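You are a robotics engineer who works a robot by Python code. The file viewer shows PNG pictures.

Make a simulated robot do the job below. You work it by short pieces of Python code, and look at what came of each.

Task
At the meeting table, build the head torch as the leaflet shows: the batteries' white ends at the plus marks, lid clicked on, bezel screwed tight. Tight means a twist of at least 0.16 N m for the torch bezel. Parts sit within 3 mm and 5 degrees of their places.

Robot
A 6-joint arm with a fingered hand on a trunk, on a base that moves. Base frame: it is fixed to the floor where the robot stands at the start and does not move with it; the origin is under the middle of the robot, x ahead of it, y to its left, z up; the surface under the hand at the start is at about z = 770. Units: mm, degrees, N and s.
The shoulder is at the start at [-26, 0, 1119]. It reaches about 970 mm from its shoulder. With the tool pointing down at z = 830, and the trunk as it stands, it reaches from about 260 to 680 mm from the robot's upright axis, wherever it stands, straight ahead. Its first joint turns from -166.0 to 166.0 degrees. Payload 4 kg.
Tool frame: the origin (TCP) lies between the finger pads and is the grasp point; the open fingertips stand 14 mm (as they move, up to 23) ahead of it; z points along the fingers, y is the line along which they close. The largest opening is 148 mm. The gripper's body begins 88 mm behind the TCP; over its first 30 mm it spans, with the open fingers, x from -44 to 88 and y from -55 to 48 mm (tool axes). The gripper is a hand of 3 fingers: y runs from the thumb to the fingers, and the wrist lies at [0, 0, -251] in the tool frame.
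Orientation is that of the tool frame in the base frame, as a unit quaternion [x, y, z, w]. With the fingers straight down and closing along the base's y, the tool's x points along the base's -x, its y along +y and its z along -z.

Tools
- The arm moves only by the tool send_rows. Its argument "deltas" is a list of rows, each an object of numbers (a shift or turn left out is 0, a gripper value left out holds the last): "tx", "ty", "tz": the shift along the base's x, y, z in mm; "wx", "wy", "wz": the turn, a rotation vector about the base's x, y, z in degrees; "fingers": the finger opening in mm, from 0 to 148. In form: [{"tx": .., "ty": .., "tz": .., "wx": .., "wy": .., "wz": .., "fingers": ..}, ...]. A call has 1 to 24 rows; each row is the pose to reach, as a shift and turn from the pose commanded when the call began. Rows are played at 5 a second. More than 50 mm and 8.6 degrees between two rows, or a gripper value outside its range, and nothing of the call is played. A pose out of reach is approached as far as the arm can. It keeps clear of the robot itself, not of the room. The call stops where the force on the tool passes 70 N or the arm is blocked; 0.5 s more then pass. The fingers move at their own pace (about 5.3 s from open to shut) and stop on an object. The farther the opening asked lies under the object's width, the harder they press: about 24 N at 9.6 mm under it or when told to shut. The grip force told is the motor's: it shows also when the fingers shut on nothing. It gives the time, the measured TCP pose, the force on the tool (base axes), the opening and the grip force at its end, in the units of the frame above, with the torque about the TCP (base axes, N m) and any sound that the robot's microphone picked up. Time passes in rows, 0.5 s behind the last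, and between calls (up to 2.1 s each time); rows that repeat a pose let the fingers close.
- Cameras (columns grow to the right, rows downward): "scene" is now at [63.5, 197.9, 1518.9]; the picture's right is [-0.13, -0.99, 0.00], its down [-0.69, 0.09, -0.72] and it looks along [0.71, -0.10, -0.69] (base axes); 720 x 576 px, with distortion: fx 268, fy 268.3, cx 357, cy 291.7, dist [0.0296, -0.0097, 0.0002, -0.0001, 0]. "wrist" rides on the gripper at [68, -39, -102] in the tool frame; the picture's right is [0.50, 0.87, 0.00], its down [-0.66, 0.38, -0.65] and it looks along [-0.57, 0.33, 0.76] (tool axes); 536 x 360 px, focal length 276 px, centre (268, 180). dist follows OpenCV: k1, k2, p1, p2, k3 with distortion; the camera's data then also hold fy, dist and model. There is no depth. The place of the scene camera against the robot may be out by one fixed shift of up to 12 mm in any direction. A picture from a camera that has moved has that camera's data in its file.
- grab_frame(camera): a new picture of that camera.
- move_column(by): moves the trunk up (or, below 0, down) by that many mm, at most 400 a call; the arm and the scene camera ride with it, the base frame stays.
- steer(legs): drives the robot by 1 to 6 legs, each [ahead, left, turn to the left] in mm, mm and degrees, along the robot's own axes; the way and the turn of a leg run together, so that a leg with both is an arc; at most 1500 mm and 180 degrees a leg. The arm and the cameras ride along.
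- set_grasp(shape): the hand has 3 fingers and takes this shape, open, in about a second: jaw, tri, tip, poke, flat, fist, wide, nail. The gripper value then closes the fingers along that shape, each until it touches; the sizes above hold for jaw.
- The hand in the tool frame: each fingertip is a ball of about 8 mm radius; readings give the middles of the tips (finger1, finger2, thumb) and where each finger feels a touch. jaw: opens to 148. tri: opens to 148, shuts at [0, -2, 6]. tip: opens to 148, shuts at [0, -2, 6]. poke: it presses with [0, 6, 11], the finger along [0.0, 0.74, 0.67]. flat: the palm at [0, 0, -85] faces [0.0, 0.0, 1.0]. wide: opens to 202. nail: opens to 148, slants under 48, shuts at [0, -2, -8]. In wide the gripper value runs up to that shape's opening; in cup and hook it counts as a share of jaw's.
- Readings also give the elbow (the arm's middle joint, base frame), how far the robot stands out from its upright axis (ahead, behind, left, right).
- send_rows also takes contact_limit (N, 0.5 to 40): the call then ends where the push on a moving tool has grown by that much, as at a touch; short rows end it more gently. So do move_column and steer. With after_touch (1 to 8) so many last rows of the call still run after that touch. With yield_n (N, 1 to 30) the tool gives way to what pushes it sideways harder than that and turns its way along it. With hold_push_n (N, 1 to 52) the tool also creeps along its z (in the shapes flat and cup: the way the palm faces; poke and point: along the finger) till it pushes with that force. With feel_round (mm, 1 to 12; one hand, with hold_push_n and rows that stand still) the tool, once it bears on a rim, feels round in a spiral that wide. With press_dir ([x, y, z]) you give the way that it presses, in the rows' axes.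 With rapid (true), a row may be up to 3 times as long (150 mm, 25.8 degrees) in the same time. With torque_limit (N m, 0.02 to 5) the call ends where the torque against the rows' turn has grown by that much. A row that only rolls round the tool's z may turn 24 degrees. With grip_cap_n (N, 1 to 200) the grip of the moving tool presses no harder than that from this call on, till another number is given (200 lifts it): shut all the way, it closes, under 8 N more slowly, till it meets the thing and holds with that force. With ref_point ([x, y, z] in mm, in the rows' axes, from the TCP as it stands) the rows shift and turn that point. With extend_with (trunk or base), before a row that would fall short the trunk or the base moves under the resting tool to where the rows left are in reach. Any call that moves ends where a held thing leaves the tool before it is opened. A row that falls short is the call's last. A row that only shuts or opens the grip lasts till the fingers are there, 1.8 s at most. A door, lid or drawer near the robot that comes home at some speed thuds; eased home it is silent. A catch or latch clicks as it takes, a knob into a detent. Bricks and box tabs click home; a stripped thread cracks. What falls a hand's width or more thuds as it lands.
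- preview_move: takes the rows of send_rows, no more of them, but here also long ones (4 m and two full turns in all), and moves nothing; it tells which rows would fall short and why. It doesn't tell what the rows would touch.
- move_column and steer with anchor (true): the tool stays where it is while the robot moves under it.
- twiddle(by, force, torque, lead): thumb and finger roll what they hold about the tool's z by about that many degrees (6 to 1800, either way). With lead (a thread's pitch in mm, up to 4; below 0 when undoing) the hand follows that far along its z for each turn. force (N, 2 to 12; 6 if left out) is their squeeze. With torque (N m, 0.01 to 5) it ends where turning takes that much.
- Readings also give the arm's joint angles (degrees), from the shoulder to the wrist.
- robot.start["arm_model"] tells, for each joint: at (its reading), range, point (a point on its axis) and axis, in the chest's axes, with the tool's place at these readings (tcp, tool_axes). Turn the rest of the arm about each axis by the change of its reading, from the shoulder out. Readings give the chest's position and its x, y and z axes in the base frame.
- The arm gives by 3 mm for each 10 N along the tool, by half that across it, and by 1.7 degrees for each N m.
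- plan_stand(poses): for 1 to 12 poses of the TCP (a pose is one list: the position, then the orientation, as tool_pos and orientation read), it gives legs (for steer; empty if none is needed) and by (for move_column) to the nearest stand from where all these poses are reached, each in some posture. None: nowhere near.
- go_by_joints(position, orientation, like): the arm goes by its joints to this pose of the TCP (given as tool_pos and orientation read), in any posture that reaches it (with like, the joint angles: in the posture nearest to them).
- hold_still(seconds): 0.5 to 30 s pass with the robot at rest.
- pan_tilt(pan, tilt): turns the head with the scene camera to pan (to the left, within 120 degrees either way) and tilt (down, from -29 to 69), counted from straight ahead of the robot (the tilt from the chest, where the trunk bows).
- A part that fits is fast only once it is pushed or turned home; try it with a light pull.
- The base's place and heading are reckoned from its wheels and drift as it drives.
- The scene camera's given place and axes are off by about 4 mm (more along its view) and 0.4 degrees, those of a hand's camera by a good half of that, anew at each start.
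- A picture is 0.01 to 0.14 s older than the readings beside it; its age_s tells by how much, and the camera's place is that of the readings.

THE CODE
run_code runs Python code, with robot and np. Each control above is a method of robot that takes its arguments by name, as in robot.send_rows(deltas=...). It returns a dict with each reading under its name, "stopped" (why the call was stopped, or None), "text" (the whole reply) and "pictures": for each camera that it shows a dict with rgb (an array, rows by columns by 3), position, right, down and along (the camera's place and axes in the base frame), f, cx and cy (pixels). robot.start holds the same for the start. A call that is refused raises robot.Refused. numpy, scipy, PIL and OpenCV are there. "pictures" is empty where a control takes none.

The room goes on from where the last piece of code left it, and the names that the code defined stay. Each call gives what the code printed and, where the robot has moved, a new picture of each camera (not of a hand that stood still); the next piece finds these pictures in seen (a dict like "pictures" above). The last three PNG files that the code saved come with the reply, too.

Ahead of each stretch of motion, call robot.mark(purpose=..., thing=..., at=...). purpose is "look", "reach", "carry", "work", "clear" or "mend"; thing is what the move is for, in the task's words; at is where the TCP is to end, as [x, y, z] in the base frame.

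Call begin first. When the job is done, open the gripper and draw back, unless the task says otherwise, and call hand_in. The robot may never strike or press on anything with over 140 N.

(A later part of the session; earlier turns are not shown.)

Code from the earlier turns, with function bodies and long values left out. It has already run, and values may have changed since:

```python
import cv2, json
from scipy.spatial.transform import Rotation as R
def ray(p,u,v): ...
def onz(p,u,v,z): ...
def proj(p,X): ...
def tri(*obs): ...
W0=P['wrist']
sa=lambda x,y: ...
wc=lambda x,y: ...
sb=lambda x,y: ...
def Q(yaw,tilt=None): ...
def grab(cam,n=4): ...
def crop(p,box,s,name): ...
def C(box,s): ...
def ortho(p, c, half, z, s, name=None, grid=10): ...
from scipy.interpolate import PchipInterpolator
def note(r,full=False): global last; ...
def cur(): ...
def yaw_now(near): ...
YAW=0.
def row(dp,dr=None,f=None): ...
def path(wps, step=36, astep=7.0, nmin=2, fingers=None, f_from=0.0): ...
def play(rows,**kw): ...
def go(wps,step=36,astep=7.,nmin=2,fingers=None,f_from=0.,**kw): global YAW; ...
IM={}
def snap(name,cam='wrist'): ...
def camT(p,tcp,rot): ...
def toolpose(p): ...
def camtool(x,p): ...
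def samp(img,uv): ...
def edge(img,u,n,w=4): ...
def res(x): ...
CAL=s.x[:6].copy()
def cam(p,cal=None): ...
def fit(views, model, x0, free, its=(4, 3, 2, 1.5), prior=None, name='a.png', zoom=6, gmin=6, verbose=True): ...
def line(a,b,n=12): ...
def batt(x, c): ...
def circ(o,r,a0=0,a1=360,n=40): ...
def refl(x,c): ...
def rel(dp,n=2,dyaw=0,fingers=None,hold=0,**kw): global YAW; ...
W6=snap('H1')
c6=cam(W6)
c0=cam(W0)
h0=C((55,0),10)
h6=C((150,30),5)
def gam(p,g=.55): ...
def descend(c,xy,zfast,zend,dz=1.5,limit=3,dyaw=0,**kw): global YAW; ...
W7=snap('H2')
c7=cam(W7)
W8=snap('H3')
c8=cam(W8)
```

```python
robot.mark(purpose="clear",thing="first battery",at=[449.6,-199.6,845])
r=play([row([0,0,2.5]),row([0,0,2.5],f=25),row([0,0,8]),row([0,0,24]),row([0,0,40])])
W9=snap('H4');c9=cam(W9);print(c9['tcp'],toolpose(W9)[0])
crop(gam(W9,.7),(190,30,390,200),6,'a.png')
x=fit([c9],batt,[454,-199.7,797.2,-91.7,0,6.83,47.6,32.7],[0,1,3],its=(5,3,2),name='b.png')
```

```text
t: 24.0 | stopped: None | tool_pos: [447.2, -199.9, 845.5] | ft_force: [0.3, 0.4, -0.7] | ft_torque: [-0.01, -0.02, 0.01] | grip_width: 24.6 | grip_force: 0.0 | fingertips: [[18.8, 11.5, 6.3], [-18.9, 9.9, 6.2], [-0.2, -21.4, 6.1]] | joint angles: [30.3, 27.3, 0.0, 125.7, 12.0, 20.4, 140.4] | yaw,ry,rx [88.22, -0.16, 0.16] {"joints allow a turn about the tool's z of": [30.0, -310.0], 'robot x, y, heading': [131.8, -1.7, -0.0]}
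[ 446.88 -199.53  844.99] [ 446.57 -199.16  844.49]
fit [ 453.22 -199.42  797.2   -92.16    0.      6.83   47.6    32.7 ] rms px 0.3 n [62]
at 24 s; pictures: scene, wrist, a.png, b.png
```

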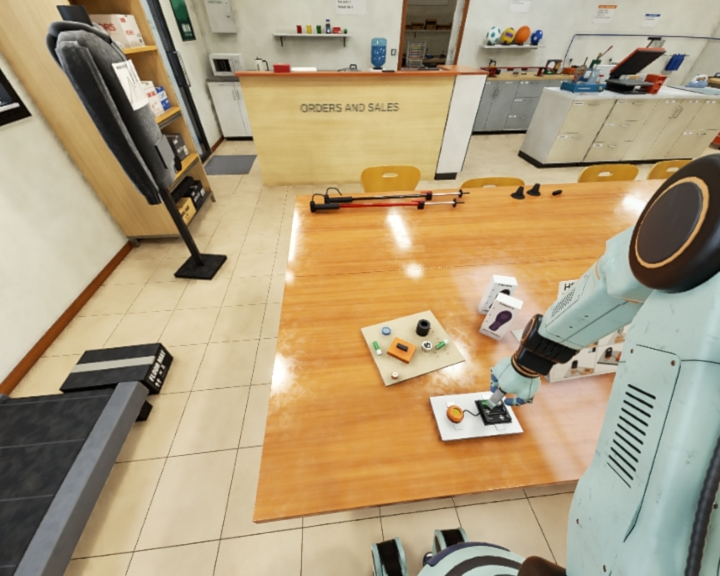

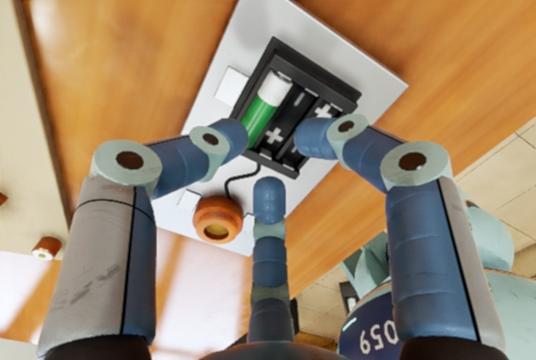

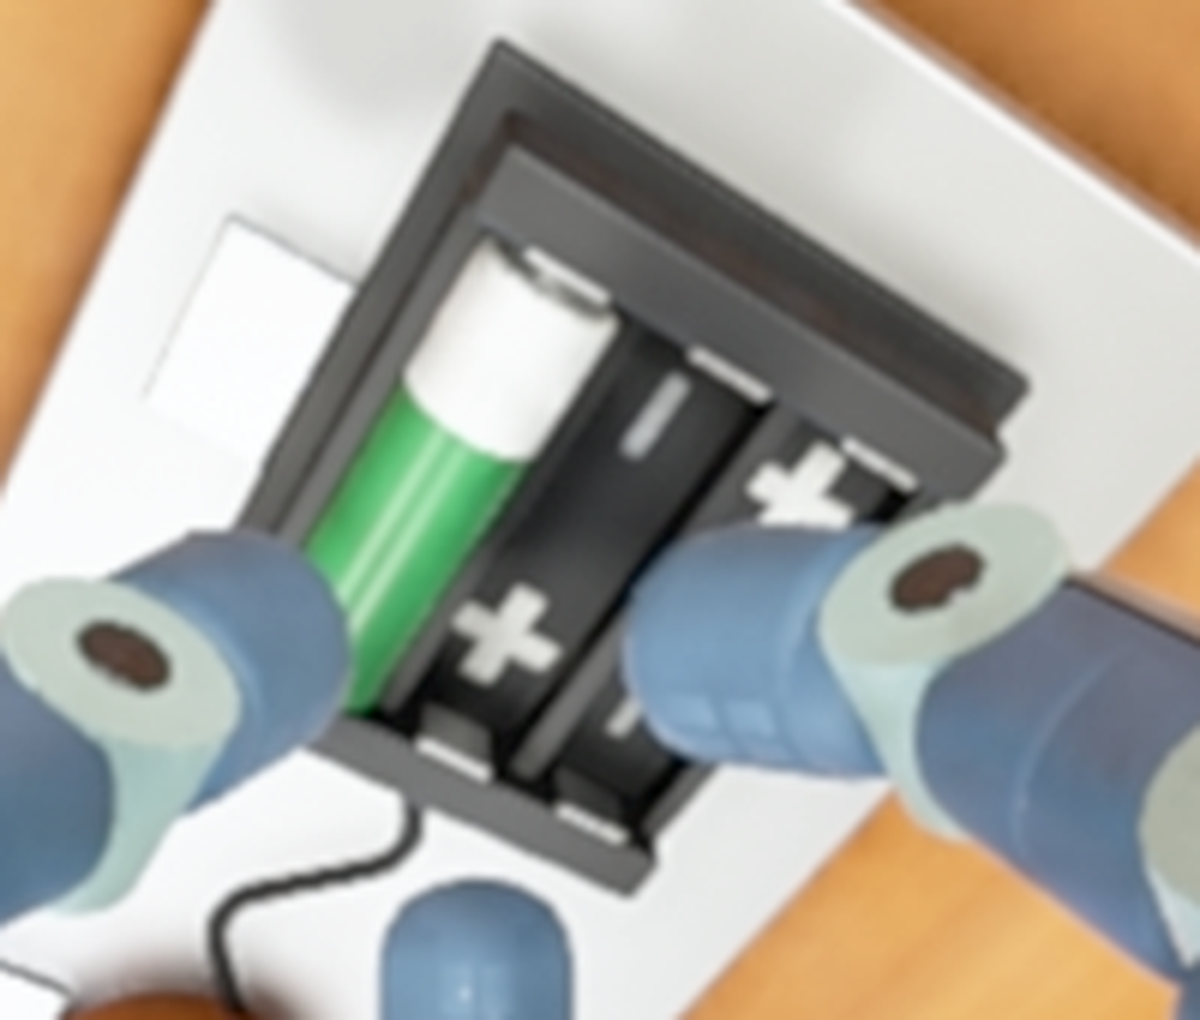

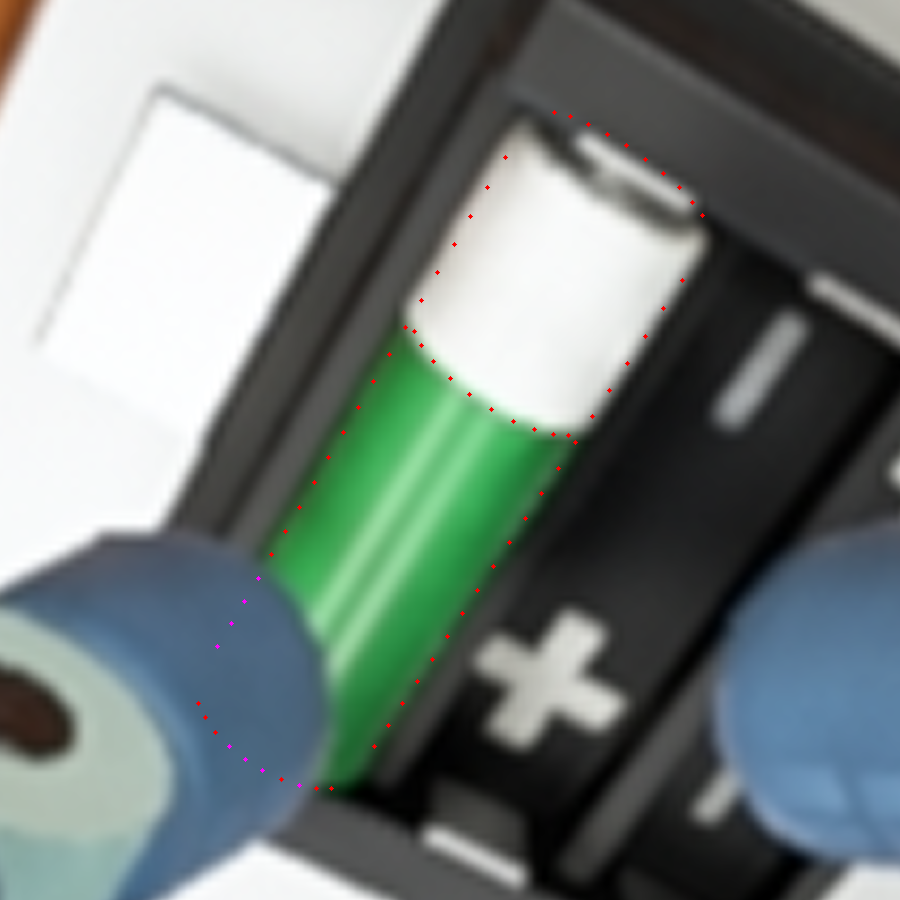

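```python
def frame(x):
    h=np.radians(x[3]); a=np.array([np.cos(h),np.sin(h),0]); b=np.array([-a[1],a[0],0])
    return lambda s,t,z=0: x[:3]+s*a+t*b+np.array([0,0,z])
for n,a,b in [('+M',(622,405),(505,634)),('-M',(346,244),(657,415)),('cF',(168,365),(569,276)),('cM',(189,208),(729,375)),('cM2',(684,480),(455,758)),('cN2',(725,325),(592,822))]:
    print(n,*tri((c0,*h0(*a)),(c9,*C((190,30),6)(*b))))
robot.mark(purpose="reach",thing="second battery",at=[652,-143,826])
r=go([(560,-172,856,-257),(651.5,-143,826,-243)],fingers=33)
W=snap('A2');c=cam(W);print(c['tcp'],toolpose(W)[0])
xa=fit([c],batt,[656.7,-143.1,785.5,-63,0,6.83,47.6,32.7],[0,1,3],its=(7,5,3,2),name='b.png')
ortho(c,(660,-135),50,780,9,'a.png',10);
```

```text
+M [ 436.81 -184.91  790.94] [np.float64(0.6317320759650774), np.float64(0.6317320759651933)]
-M [ 435.55 -214.33  790.83] [np.float64(0.23511485813505903), np.float64(0.23511485813505964)]
cF [ 452.77 -225.2   802.07] [np.float64(0.39497574616043424), np.float64(0.39497574616039227)]
cM [ 435.26 -224.64  801.96] [np.float64(0.05937971419852068), np.float64(0.05937971419860008)]
cM2 [ 436.87 -174.1   800.78] [np.float64(0.458583401330462), np.float64(0.4585834013303763)]
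cN2 [ 418.8  -173.52  800.11] [np.float64(0.12354505728593458), np.float64(0.12354505728595003)]
t: 26.1 | stopped: None | tool_pos: [653.9, -142.0, 826.0] | ft_force: [-0.4, 0.6, 0.2] | ft_torque: [0.01, -0.01, 0.0] | grip_width: 30.4 | grip_force: 0.1 | fingertips: [[20.9, 12.2, 6.5], [-21.1, 11.6, 5.7], [-0.1, -24.5, 5.9]] | joint angles: [14.3, 44.2, 0.0, 88.9, 2.5, 39.0, 137.0] | yaw,ry,rx [116.81, -0.17, -0.38] {"joints allow a turn about the tool's z of": [30.0, -310.0], 'robot x, y, heading': [131.9, -1.7, -0.0]}
[ 653.77 -142.5   825.66] [ 653.65 -143.    825.32]
fit [ 654.97 -142.18  785.5   -63.04    0.      6.83   47.6    32.7 ] rms px 0.36 n [70]
at 26 s; pictures: scene, wrist, b.png, a.png
```

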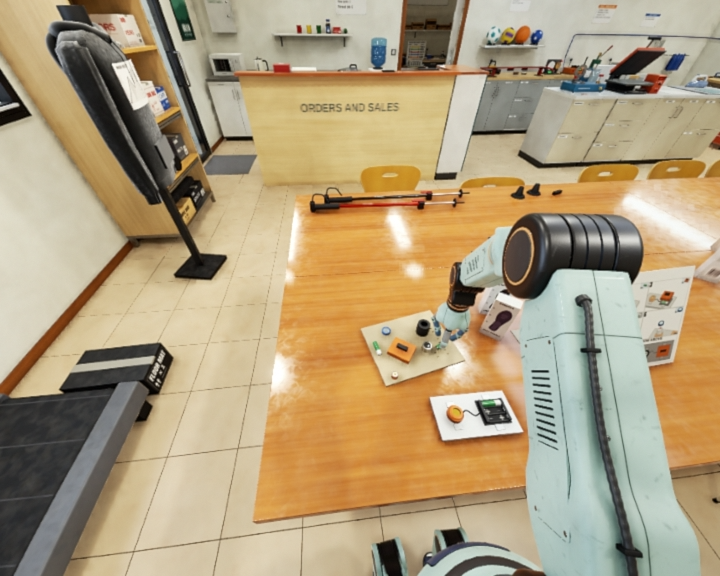

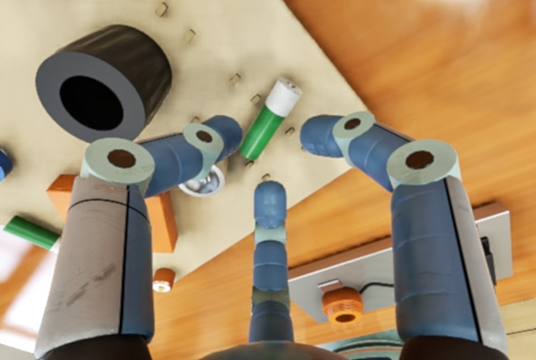

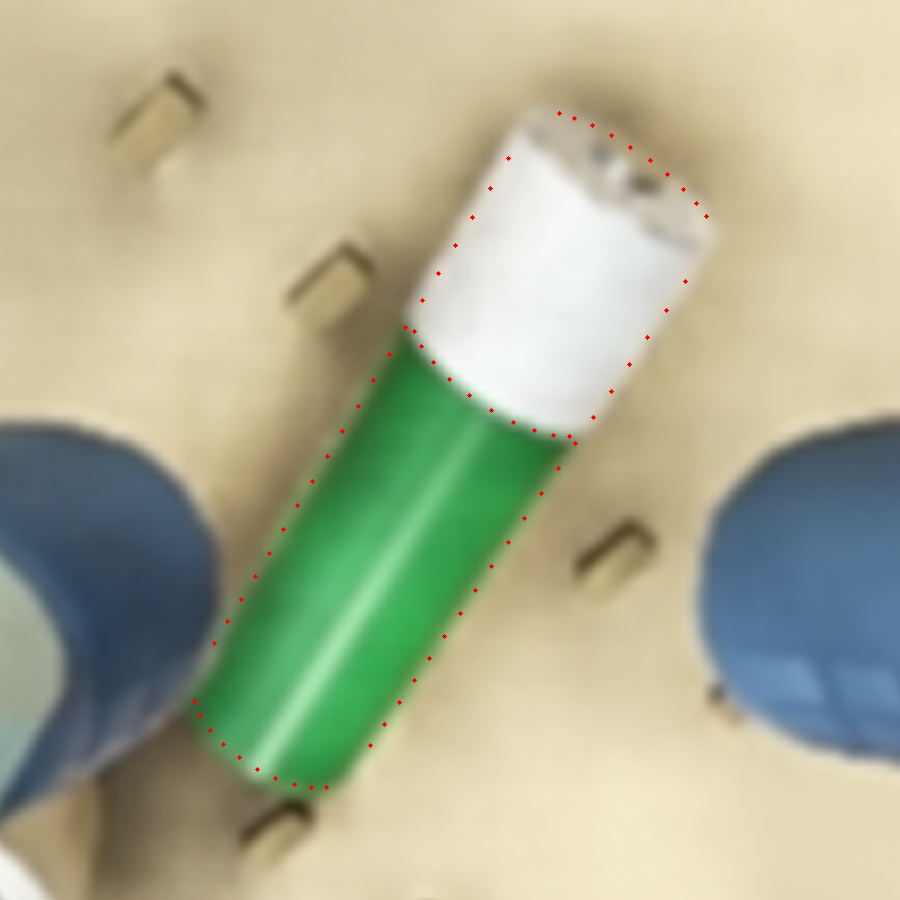

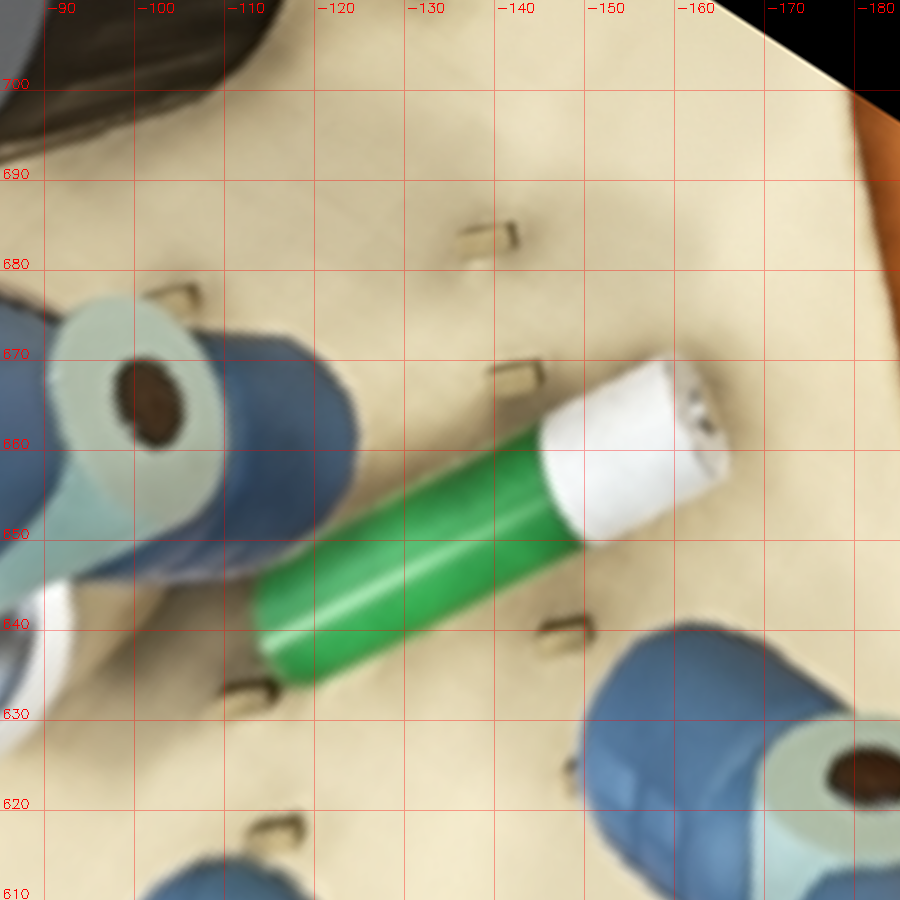

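```python
robot.mark(purpose="reach",thing="second battery",at=[650.7,-143.5,793])
r=descend(c,(650.65,-143.5),797,790,dz=1.2,limit=2.5)
W=snap('A3');c=cam(W);print(c['tcp'],toolpose(W)[0])
xa=fit([c],batt,[655,-142.2,785.2,-63,0,6.83,47.6,32.7],[0,1,3],its=(7,5,3,2),name='b.png')
print(c['rot'].inv().apply(xa[:3]-c['tcp']))
```

```text
t: 28.6 | stopped: stopped in row 7: the force on the tool changed by as much as was asked; the commanded pose now lies on the row's line, as far along as the tool got | tool_pos: [651.5, -143.2, 794.2] | ft_force: [0.0, -0.1, -0.2] | ft_torque: [-0.04, -0.03, -0.02] | grip_width: 33.8 | grip_force: 0.2 | fingertips: [[20.9, 12.2, 6.5], [-21.1, 11.6, 5.7], [0.0, -24.8, 5.7]] | joint angles: [14.4, 47.4, 0.0, 88.9, 2.7, 35.7, 136.7] | yaw,ry,rx [116.81, -0.33, -0.34] {"joints allow a turn about the tool's z of": [30.0, -310.0], 'robot x, y, heading': [131.9, -1.7, -0.0], 'stopped in row 7': "the force on the tool changed by as much as was asked; the commanded pose now lies on the row's line, as far along as the tool got"}
[ 651.09 -143.11  793.76] [ 650.68 -143.02  793.32]
fit [ 655.7  -142.7   785.2   -61.89    0.      6.83   47.6    32.7 ] rms px 0.2 n [70]
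[ 1.64 -4.29  8.58]
at 29 s; pictures: scene, wrist, b.png
```

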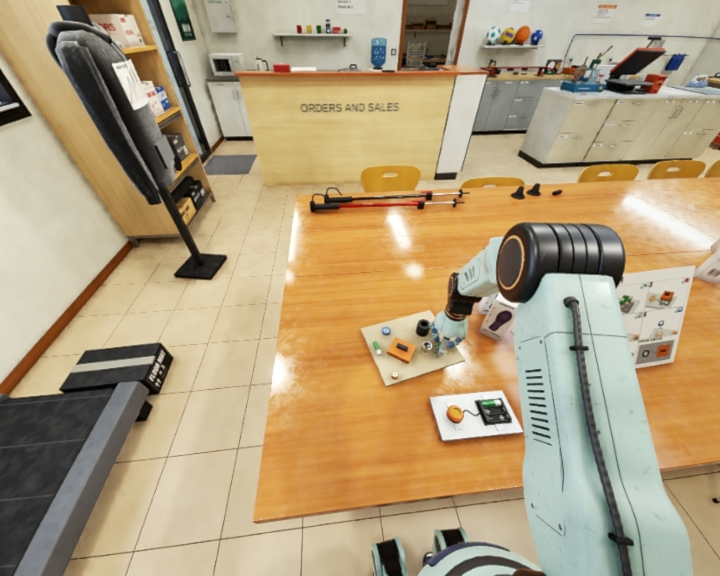

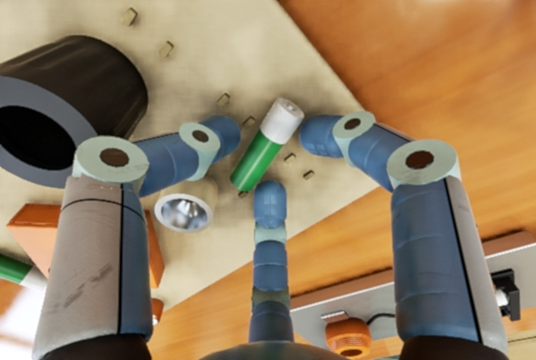

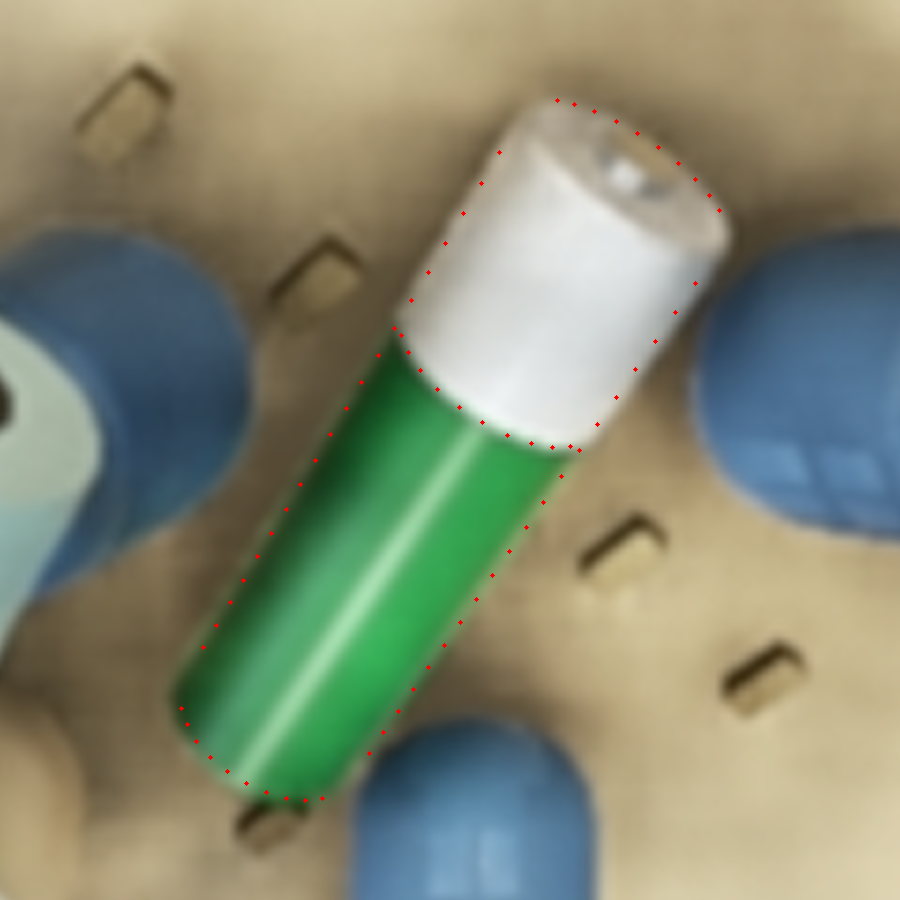

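```python
r=rel([0,0,-.3],n=1,fingers=8,hold=1,grip_cap_n=10)
robot.mark(purpose="carry",thing="second battery",at=[414,-198,830])
r=rel([0,0,30],n=3)
W=snap('A4');ct=camtool(CAL,W)
def fingermask(p):
    a=p['rgb'].astype(int); m=((a[...,2]-a[...,0]>22)&(a[...,2]>a[...,1]+6)).astype(np.uint8)
    return cv2.dilate(m,np.ones((5,5),np.uint8))
ct['mask']=fingermask(W)
xh=fit([ct],batt,[1.6,-4.3,8.3,0,0,6.83,47.6,32.7],[0,1,3],its=(6,4,3,2),name='a.png')
ct=camtool(CAL,IM['H1']);ct['mask']=fingermask(IM['H1'])
xh1=fit([ct],batt,[0,-4.3,8.3,0,0,6.83,47.6,32.7],[0,1,3],its=(4,3,2),name=None)
```

```text
t: 29.7 | stopped: None | tool_pos: [651.0, -143.5, 794.4] | ft_force: [0.5, -1.7, 2.7] | ft_torque: [0.0, -0.07, 0.05] | grip_width: 13.9 | grip_force: 9.7 | fingertips: [[7.2, 8.2, 3.6], [-6.5, 7.1, 3.2], [-0.2, -17.1, 5.9]] | joint angles: [14.4, 47.3, 0.0, 89.1, 2.8, 35.6, 136.6] | yaw,ry,rx [116.91, -0.17, -0.38] {'touch': [[5.3, 5.4, 8.0], [-5.2, 3.1, 4.3], [-0.2, -11.3, 8.1]], "joints allow a turn about the tool's z of": [30.0, -310.0], 'robot x, y, heading': [131.8, -1.8, -0.0]}
t: 30.7 | stopped: None | tool_pos: [649.1, -144.0, 824.4] | ft_force: [0.0, -1.0, -0.5] | ft_torque: [0.01, 0.0, -0.03] | grip_width: 13.4 | grip_force: 10.2 | fingertips: [[5.5, 7.1, 4.3], [-6.5, 7.1, 3.2], [-0.2, -17.1, 5.9]] | joint angles: [14.5, 43.8, 0.0, 90.0, 2.6, 38.2, 136.8] | yaw,ry,rx [116.91, -0.17, -0.38] {'touch': [[4.6, 4.3, 5.6], [-4.3, 2.9, 5.3], [-0.5, -12.5, 8.6]], "joints allow a turn about the tool's z of": [30.0, -310.0], 'robot x, y, heading': [131.8, -1.7, -0.0]}
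fit [ 1.91 -4.29  8.3  -0.02  0.    6.83 47.6  32.7 ] rms px 0.21 n [39]
fit [ 0.52 -4.45  8.3  -0.45  0.    6.83 47.6  32.7 ] rms px 0.34 n [40]
at 31 s; pictures: scene, wrist, a.png
```

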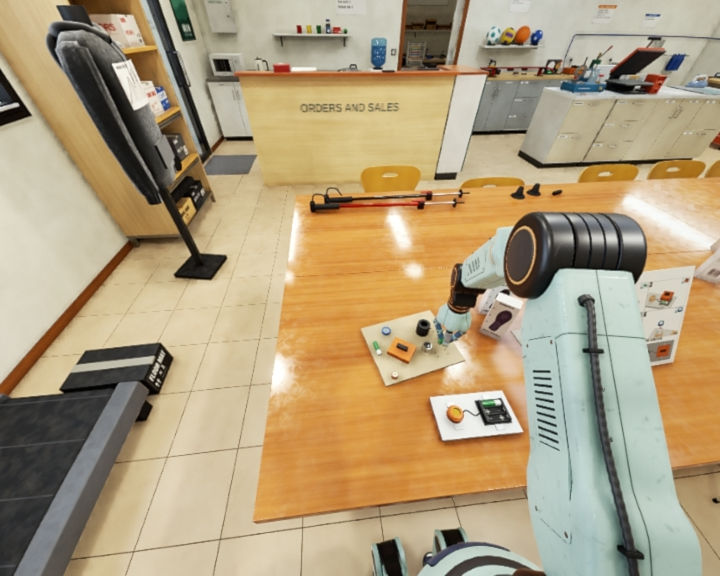

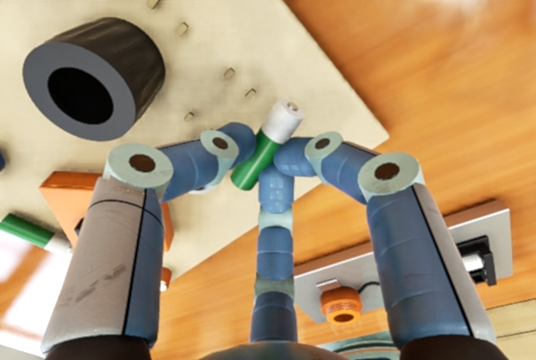

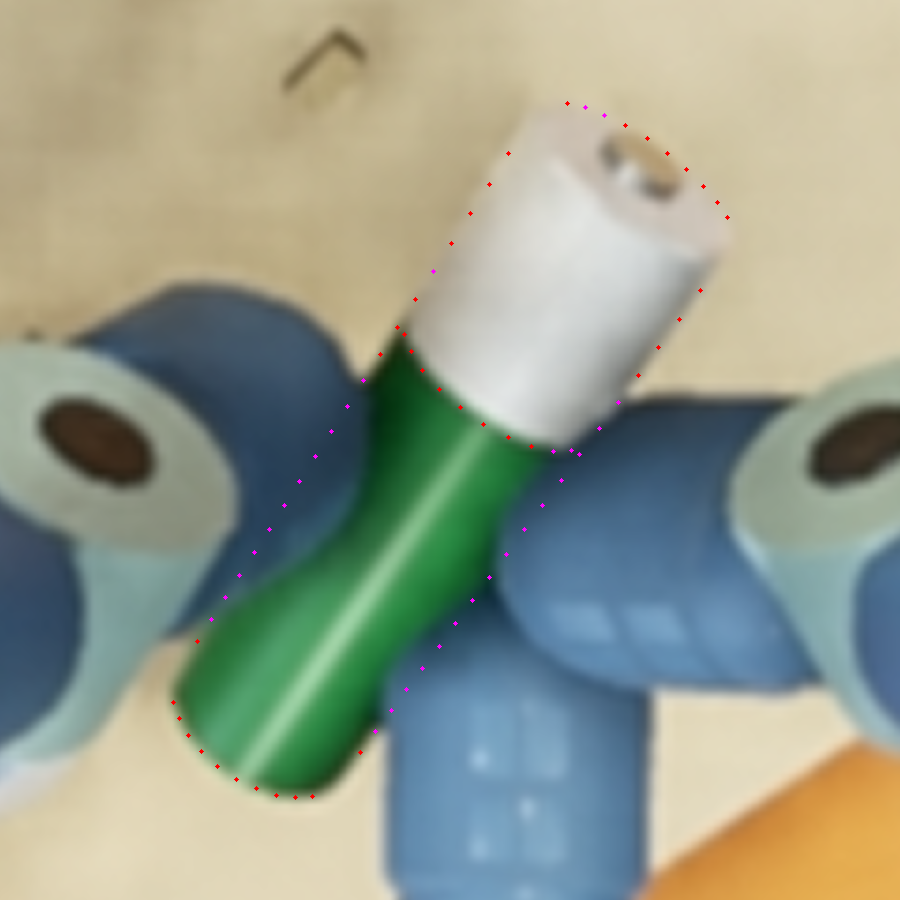

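```python
robot.mark(purpose="carry",thing="second battery",at=[414.4,-197,826])
r=go([(560,-168,852,-256),(455,-192,848,-269),(414.4,-197,826,-271.7)])
W=snap('H5');c=cam(W);print(c['tcp'],toolpose(W)[0])
def holder(x,c):
    # x: centre of wall tops, heading, outer half length, inner half length, half width, flange half l, flange half w, flange dz
    F=frame(x);Lo,Li,Wd,Lf,Wf,dz=x[4:10]; out=[]
    for k in(1,-1):
        out+=[line(F(k*Lo,-Wd+2),F(k*Lo,Wd-2),20),line(F(k*(Li+1),-Wd),F(k*(Lo-1),-Wd),4),line(F(k*(Li+1),Wd),F(k*(Lo-1),Wd),4)]
        out+=[line(F(k*Li,t-2),F(k*Li,t+2),3) for t in(-8.9,8.9)]
    v=c['position']-x[:3];ks=np.sign(v@(F(1,0)-F(0,0)));kt=np.sign(v@(F(0,1)-F(0,0)))
    out+=[line(F(ks*Lf,-Wf+2,dz),F(ks*Lf,Wf-2,dz),20),line(F(-Lf+2,kt*Wf,dz),F(Lf-2,kt*Wf,dz),20)]
    return out
def cm(n):
    c=gam(cam(IM[n]),.7); c['mask']=fingermask(IM[n]); return c
XH=fit([cm('H4')],holder,[436,-199.5,801.3,-91.7,32.5,26,26.7,37,30.5,-13],[0,1,3,4,6,7,8],name='a.png',gmin=3)
for n in('H1','H2','H5'):
    x=fit([cm(n)],holder,XH,[0,1,2,3],name='b.png',gmin=3); cc=cm(n); print(n,cc['tcp']-x[:3])
```

```text
t: 32.7 | stopped: None | tool_pos: [415.1, -196.2, 824.5] | ft_force: [-1.2, 0.2, -0.4] | ft_torque: [0.02, 0.03, 0.0] | grip_width: 13.7 | grip_force: 10.0 | fingertips: [[5.5, 7.1, 4.3], [-6.5, 7.1, 3.2], [-0.2, -17.1, 5.9]] | joint angles: [32.2, 28.6, 0.0, 130.9, 17.5, 14.5, 133.0] | yaw,ry,rx [88.06, 0.0, -0.0] {'touch': [[3.8, 4.5, 5.7], [-3.9, 3.8, 5.9], [-0.5, -11.5, 7.7]], "joints allow a turn about the tool's z of": [40.0, -300.0], 'robot x, y, heading': [131.9, -1.7, -0.0]}
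[ 414.44 -196.68  824.95] [ 413.78 -197.15  825.39]
fit [ 435.92 -199.58  801.3   -91.9    32.03   26.     27.35   35.89   31.07
  -13.  ] rms px 0.09 n [95]
fit [ 436.7  -199.96  801.5   -91.9    32.03   26.     27.35   35.89   31.07
  -13.  ] rms px 0.08 n [78]
H1 [17.79 -1.29 43.7 ]
fit [ 436.87 -199.95  800.81  -91.75   32.03   26.     27.35   35.89   31.07
  -13.  ] rms px 0.18 n [88]
H2 [12.9   0.7   6.34]
fit [ 435.32 -199.68  801.02  -91.96   32.03   26.     27.35   35.89   31.07
  -13.  ] rms px 0.12 n [87]
H5 [-20.88   3.    23.93]
at 33 s; pictures: scene, wrist, a.png, b.png
```

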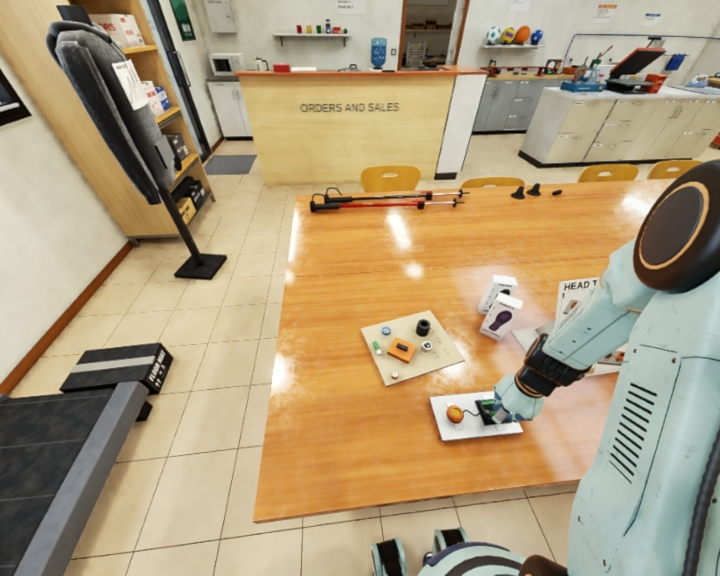

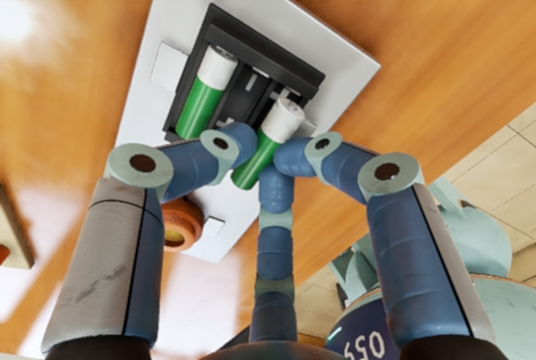

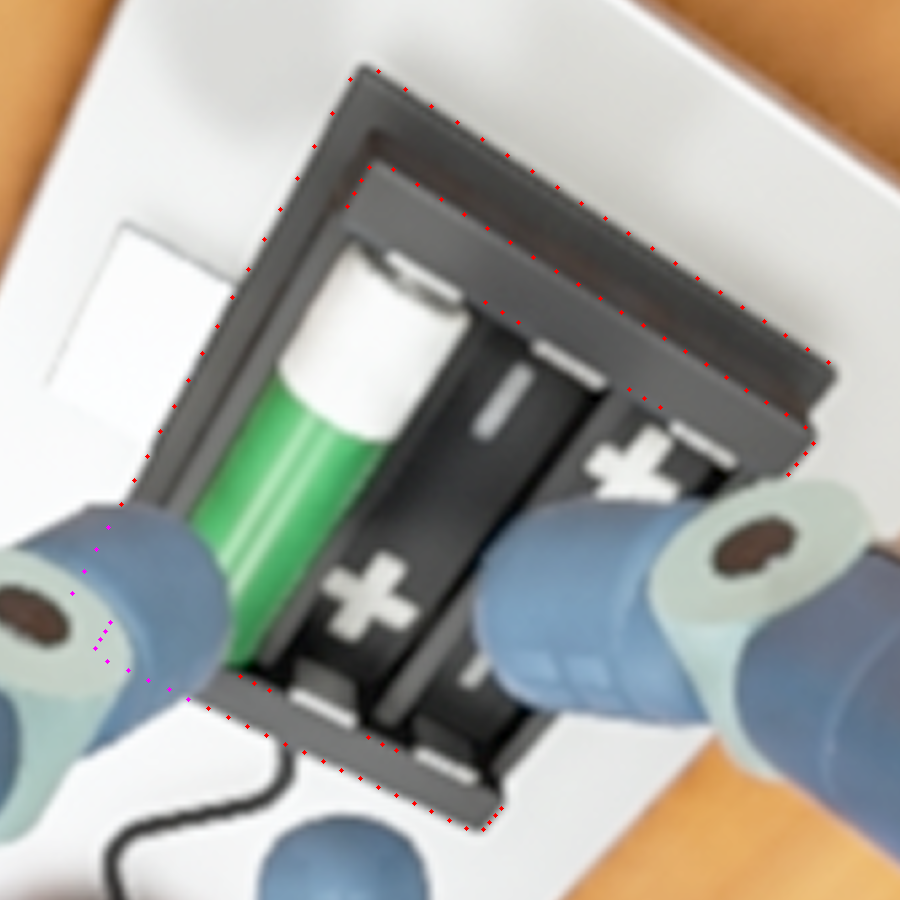

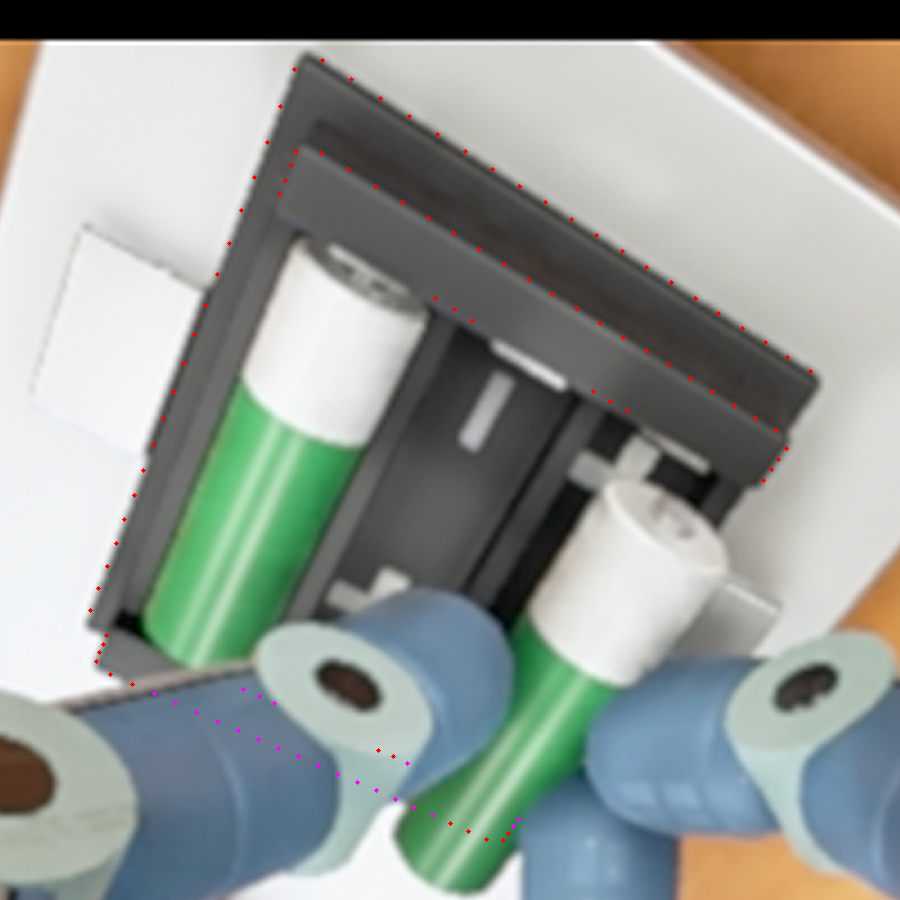

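```python
robot.mark(purpose="carry",thing="second battery",at=[413.4,-196.5,806])
r=descend(c,c['tcp'][:2]+[-1.1,.15],819,802)
W=snap('H6');c=cm('H6');print(c['tcp'],toolpose(W)[0])
x=fit([c],holder,XH,[0,1,2,3],name='b.png',gmin=3);print(c['tcp']-x[:3])
```

```text
t: 36.0 | stopped: stopped in row 14: the force on the tool changed by as much as was asked; the commanded pose now lies on the row's line, as far along as the tool got | tool_pos: [414.5, -196.8, 806.8] | ft_force: [-0.4, 0.0, 0.4] | ft_torque: [0.04, 0.02, 0.0] | grip_width: 13.8 | grip_force: 10.0 | fingertips: [[5.7, 7.7, 2.8], [-6.5, 7.1, 3.2], [-0.2, -17.1, 5.9]] | joint angles: [32.0, 31.5, 0.0, 130.5, 20.5, 12.0, 130.0] | yaw,ry,rx [88.06, 0.0, -0.0] {'touch': [[3.9, 3.8, 6.7], [-3.3, 3.8, 6.4], [0.4, -12.3, 8.0]], "joints allow a turn about the tool's z of": [40.0, -300.0], 'robot x, y, heading': [131.9, -1.7, -0.0], 'stopped in row 14': "the force on the tool changed by as much as was asked; the commanded pose now lies on the row's line, as far along as the tool got"}
[ 414.4  -196.6   806.56] [ 414.3  -196.4   806.32]
fit [ 435.65 -199.68  800.35  -91.96   32.03   26.     27.35   35.89   31.07
  -13.  ] rms px 0.12 n [88]
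[-21.25   3.09   6.21]
at 36 s; pictures: scene, wrist, b.png
```

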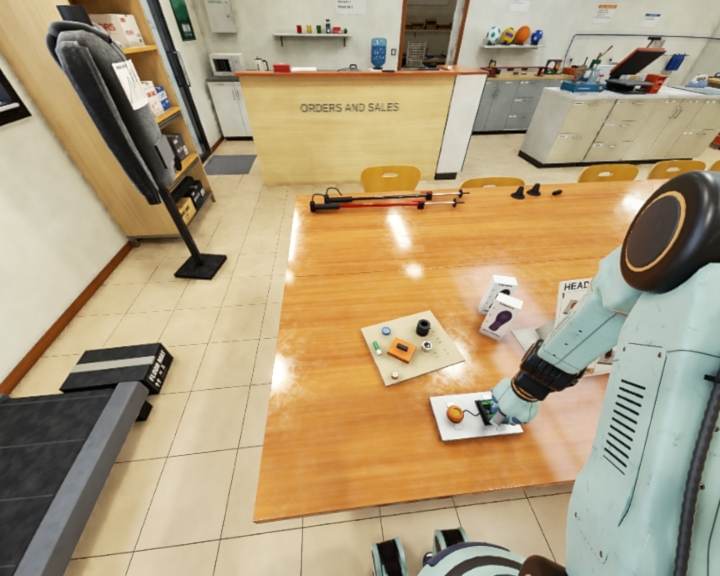

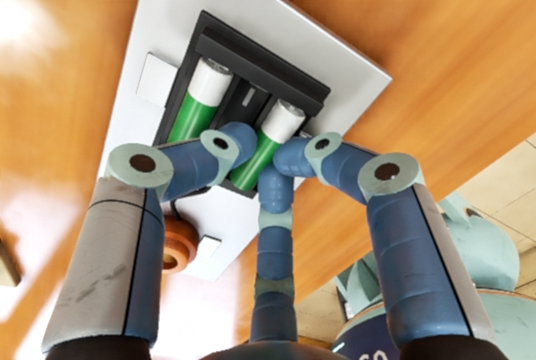

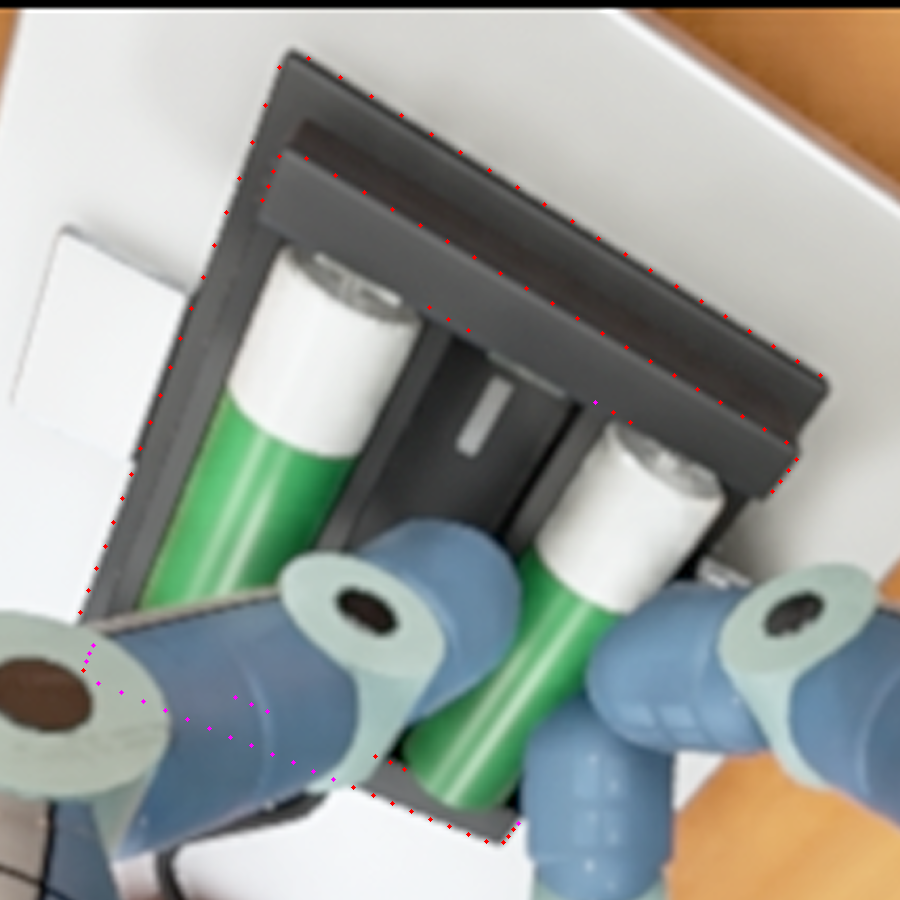

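```python
def path(wps,step=36,astep=7.,nmin=2,fingers=None,f_from=0.):
    p0,r0=cur(); W=np.array([list(p0)+[yaw_now(YAW)]]+[list(w) for w in wps],float)
    seg=np.maximum(np.linalg.norm(np.diff(W[:,:3],axis=0),axis=1)/step,np.abs(np.diff(W[:,3]))/astep)+1e-3
    s=np.r_[0,np.cumsum(seg)]; F=PchipInterpolator(s,W)
    err=(r0*Q(W[0,3]).inv()).as_rotvec()
    n=max(nmin,int(np.ceil(s[-1]))+1)
    while True:
        v=np.ones(n)
        if n>2: v[0]=v[-1]=.5
        u=np.cumsum(v)/v.sum(); X=F(u*s[-1]); D=np.diff(np.vstack([W[0],X]),axis=0)
        if np.linalg.norm(D[:,:3],axis=1).max()<48 and np.abs(D[:,3]).max()<max(8.4,astep*1.3*(astep>8.4)): break
        n+=1
    return [row(x[:3]-p0,R.from_rotvec(err*(1-.6*ui))*Q(x[3])*r0.inv(),fingers if ui>=f_from else None) for x,ui in zip(X,u)]
robot.mark(purpose="clear",thing="second battery",at=[414,-197,838])
r=play([row([0,0,0],f=25),row([0,0,5]),row([0,0,18]),row([0,0,32])])
W=snap('H7');c=cm('H7')
x=fit([c],holder,XH,[0,1,2,3],name='a.png',gmin=3);F=frame(x)
for t in(17.75,-17.75):
    b=fit([c],batt,list(F(-.6,t,-4.1))+[x[3],0,6.83,47.6,32.7],[0,1,3],name=None); print(b[:3]-F(-.6,t,-4.1))
assert np.linalg.norm(b[:3]-F(-.6,t,-4.1))<2
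robot.mark(purpose="reach",thing="third battery",at=[671,73.5,826])
r=go([(500,-110,866,-180),(610,10,864,-60),(671,73.5,826,11)],astep=14,fingers=33,rapid=True)
W=snap('C1');c=cm('C1');print(c['tcp'],toolpose(W)[0])
xc=fit([c],batt,[672,69,785.3,-169,0,6.83,47.6,32.7],[0,1,3],its=(8,5,3,2),name='b.png')
```

```text
t: 37.6 | stopped: None | tool_pos: [414.4, -196.4, 840.5] | ft_force: [-0.6, 0.1, -0.7] | ft_torque: [0.0, -0.04, -0.03] | grip_width: 24.7 | grip_force: 0.0 | fingertips: [[18.3, 10.6, 5.7], [-17.5, 10.0, 5.3], [0.5, -20.0, 6.0]] | joint angles: [32.4, 26.2, 0.0, 131.3, 15.3, 16.3, 135.0] | yaw,ry,rx [88.06, 0.0, -0.0] {"joints allow a turn about the tool's z of": [40.0, -310.0], 'robot x, y, heading': [131.9, -1.7, -0.0]}
fit [ 436.2  -199.49  801.3   -91.98   32.03   26.     27.35   35.89   31.07
  -13.  ] rms px 0.11 n [92]
fit [ 453.9  -199.42  797.2   -91.98    0.      6.83   47.6    32.7 ] rms px 0.22 n [70]
[-0.06  0.08  0.  ]
fit [ 417.91 -198.32  797.2   -91.85    0.      6.83   47.6    32.7 ] rms px 0.34 n [57]
[-0.57 -0.05  0.  ]
t: 42.5 | stopped: None | tool_pos: [669.3, 74.9, 825.9] | ft_force: [-0.1, 0.2, -0.3] | ft_torque: [0.01, -0.03, 0.02] | grip_width: 31.6 | grip_force: 0.2 | fingertips: [[21.2, 11.7, 5.9], [-21.5, 12.0, 5.9], [0.0, -23.6, 6.2]] | joint angles: [-7.6, 44.5, 0.0, 88.1, -1.8, 39.4, -92.4] | yaw,ry,rx [11.36, -0.23, 0.02] {"joints allow a turn about the tool's z of": [260.0, -80.0], 'robot x, y, heading': [131.8, -1.7, -0.0]}
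[669.61  75.27 825.24] [669.92  75.63 824.59]
fit [ 669.66   68.97  785.3  -170.27    0.      6.83   47.6    32.7 ] rms px 0.36 n [58]
at 42 s; pictures: scene, wrist, a.png, b.png
```

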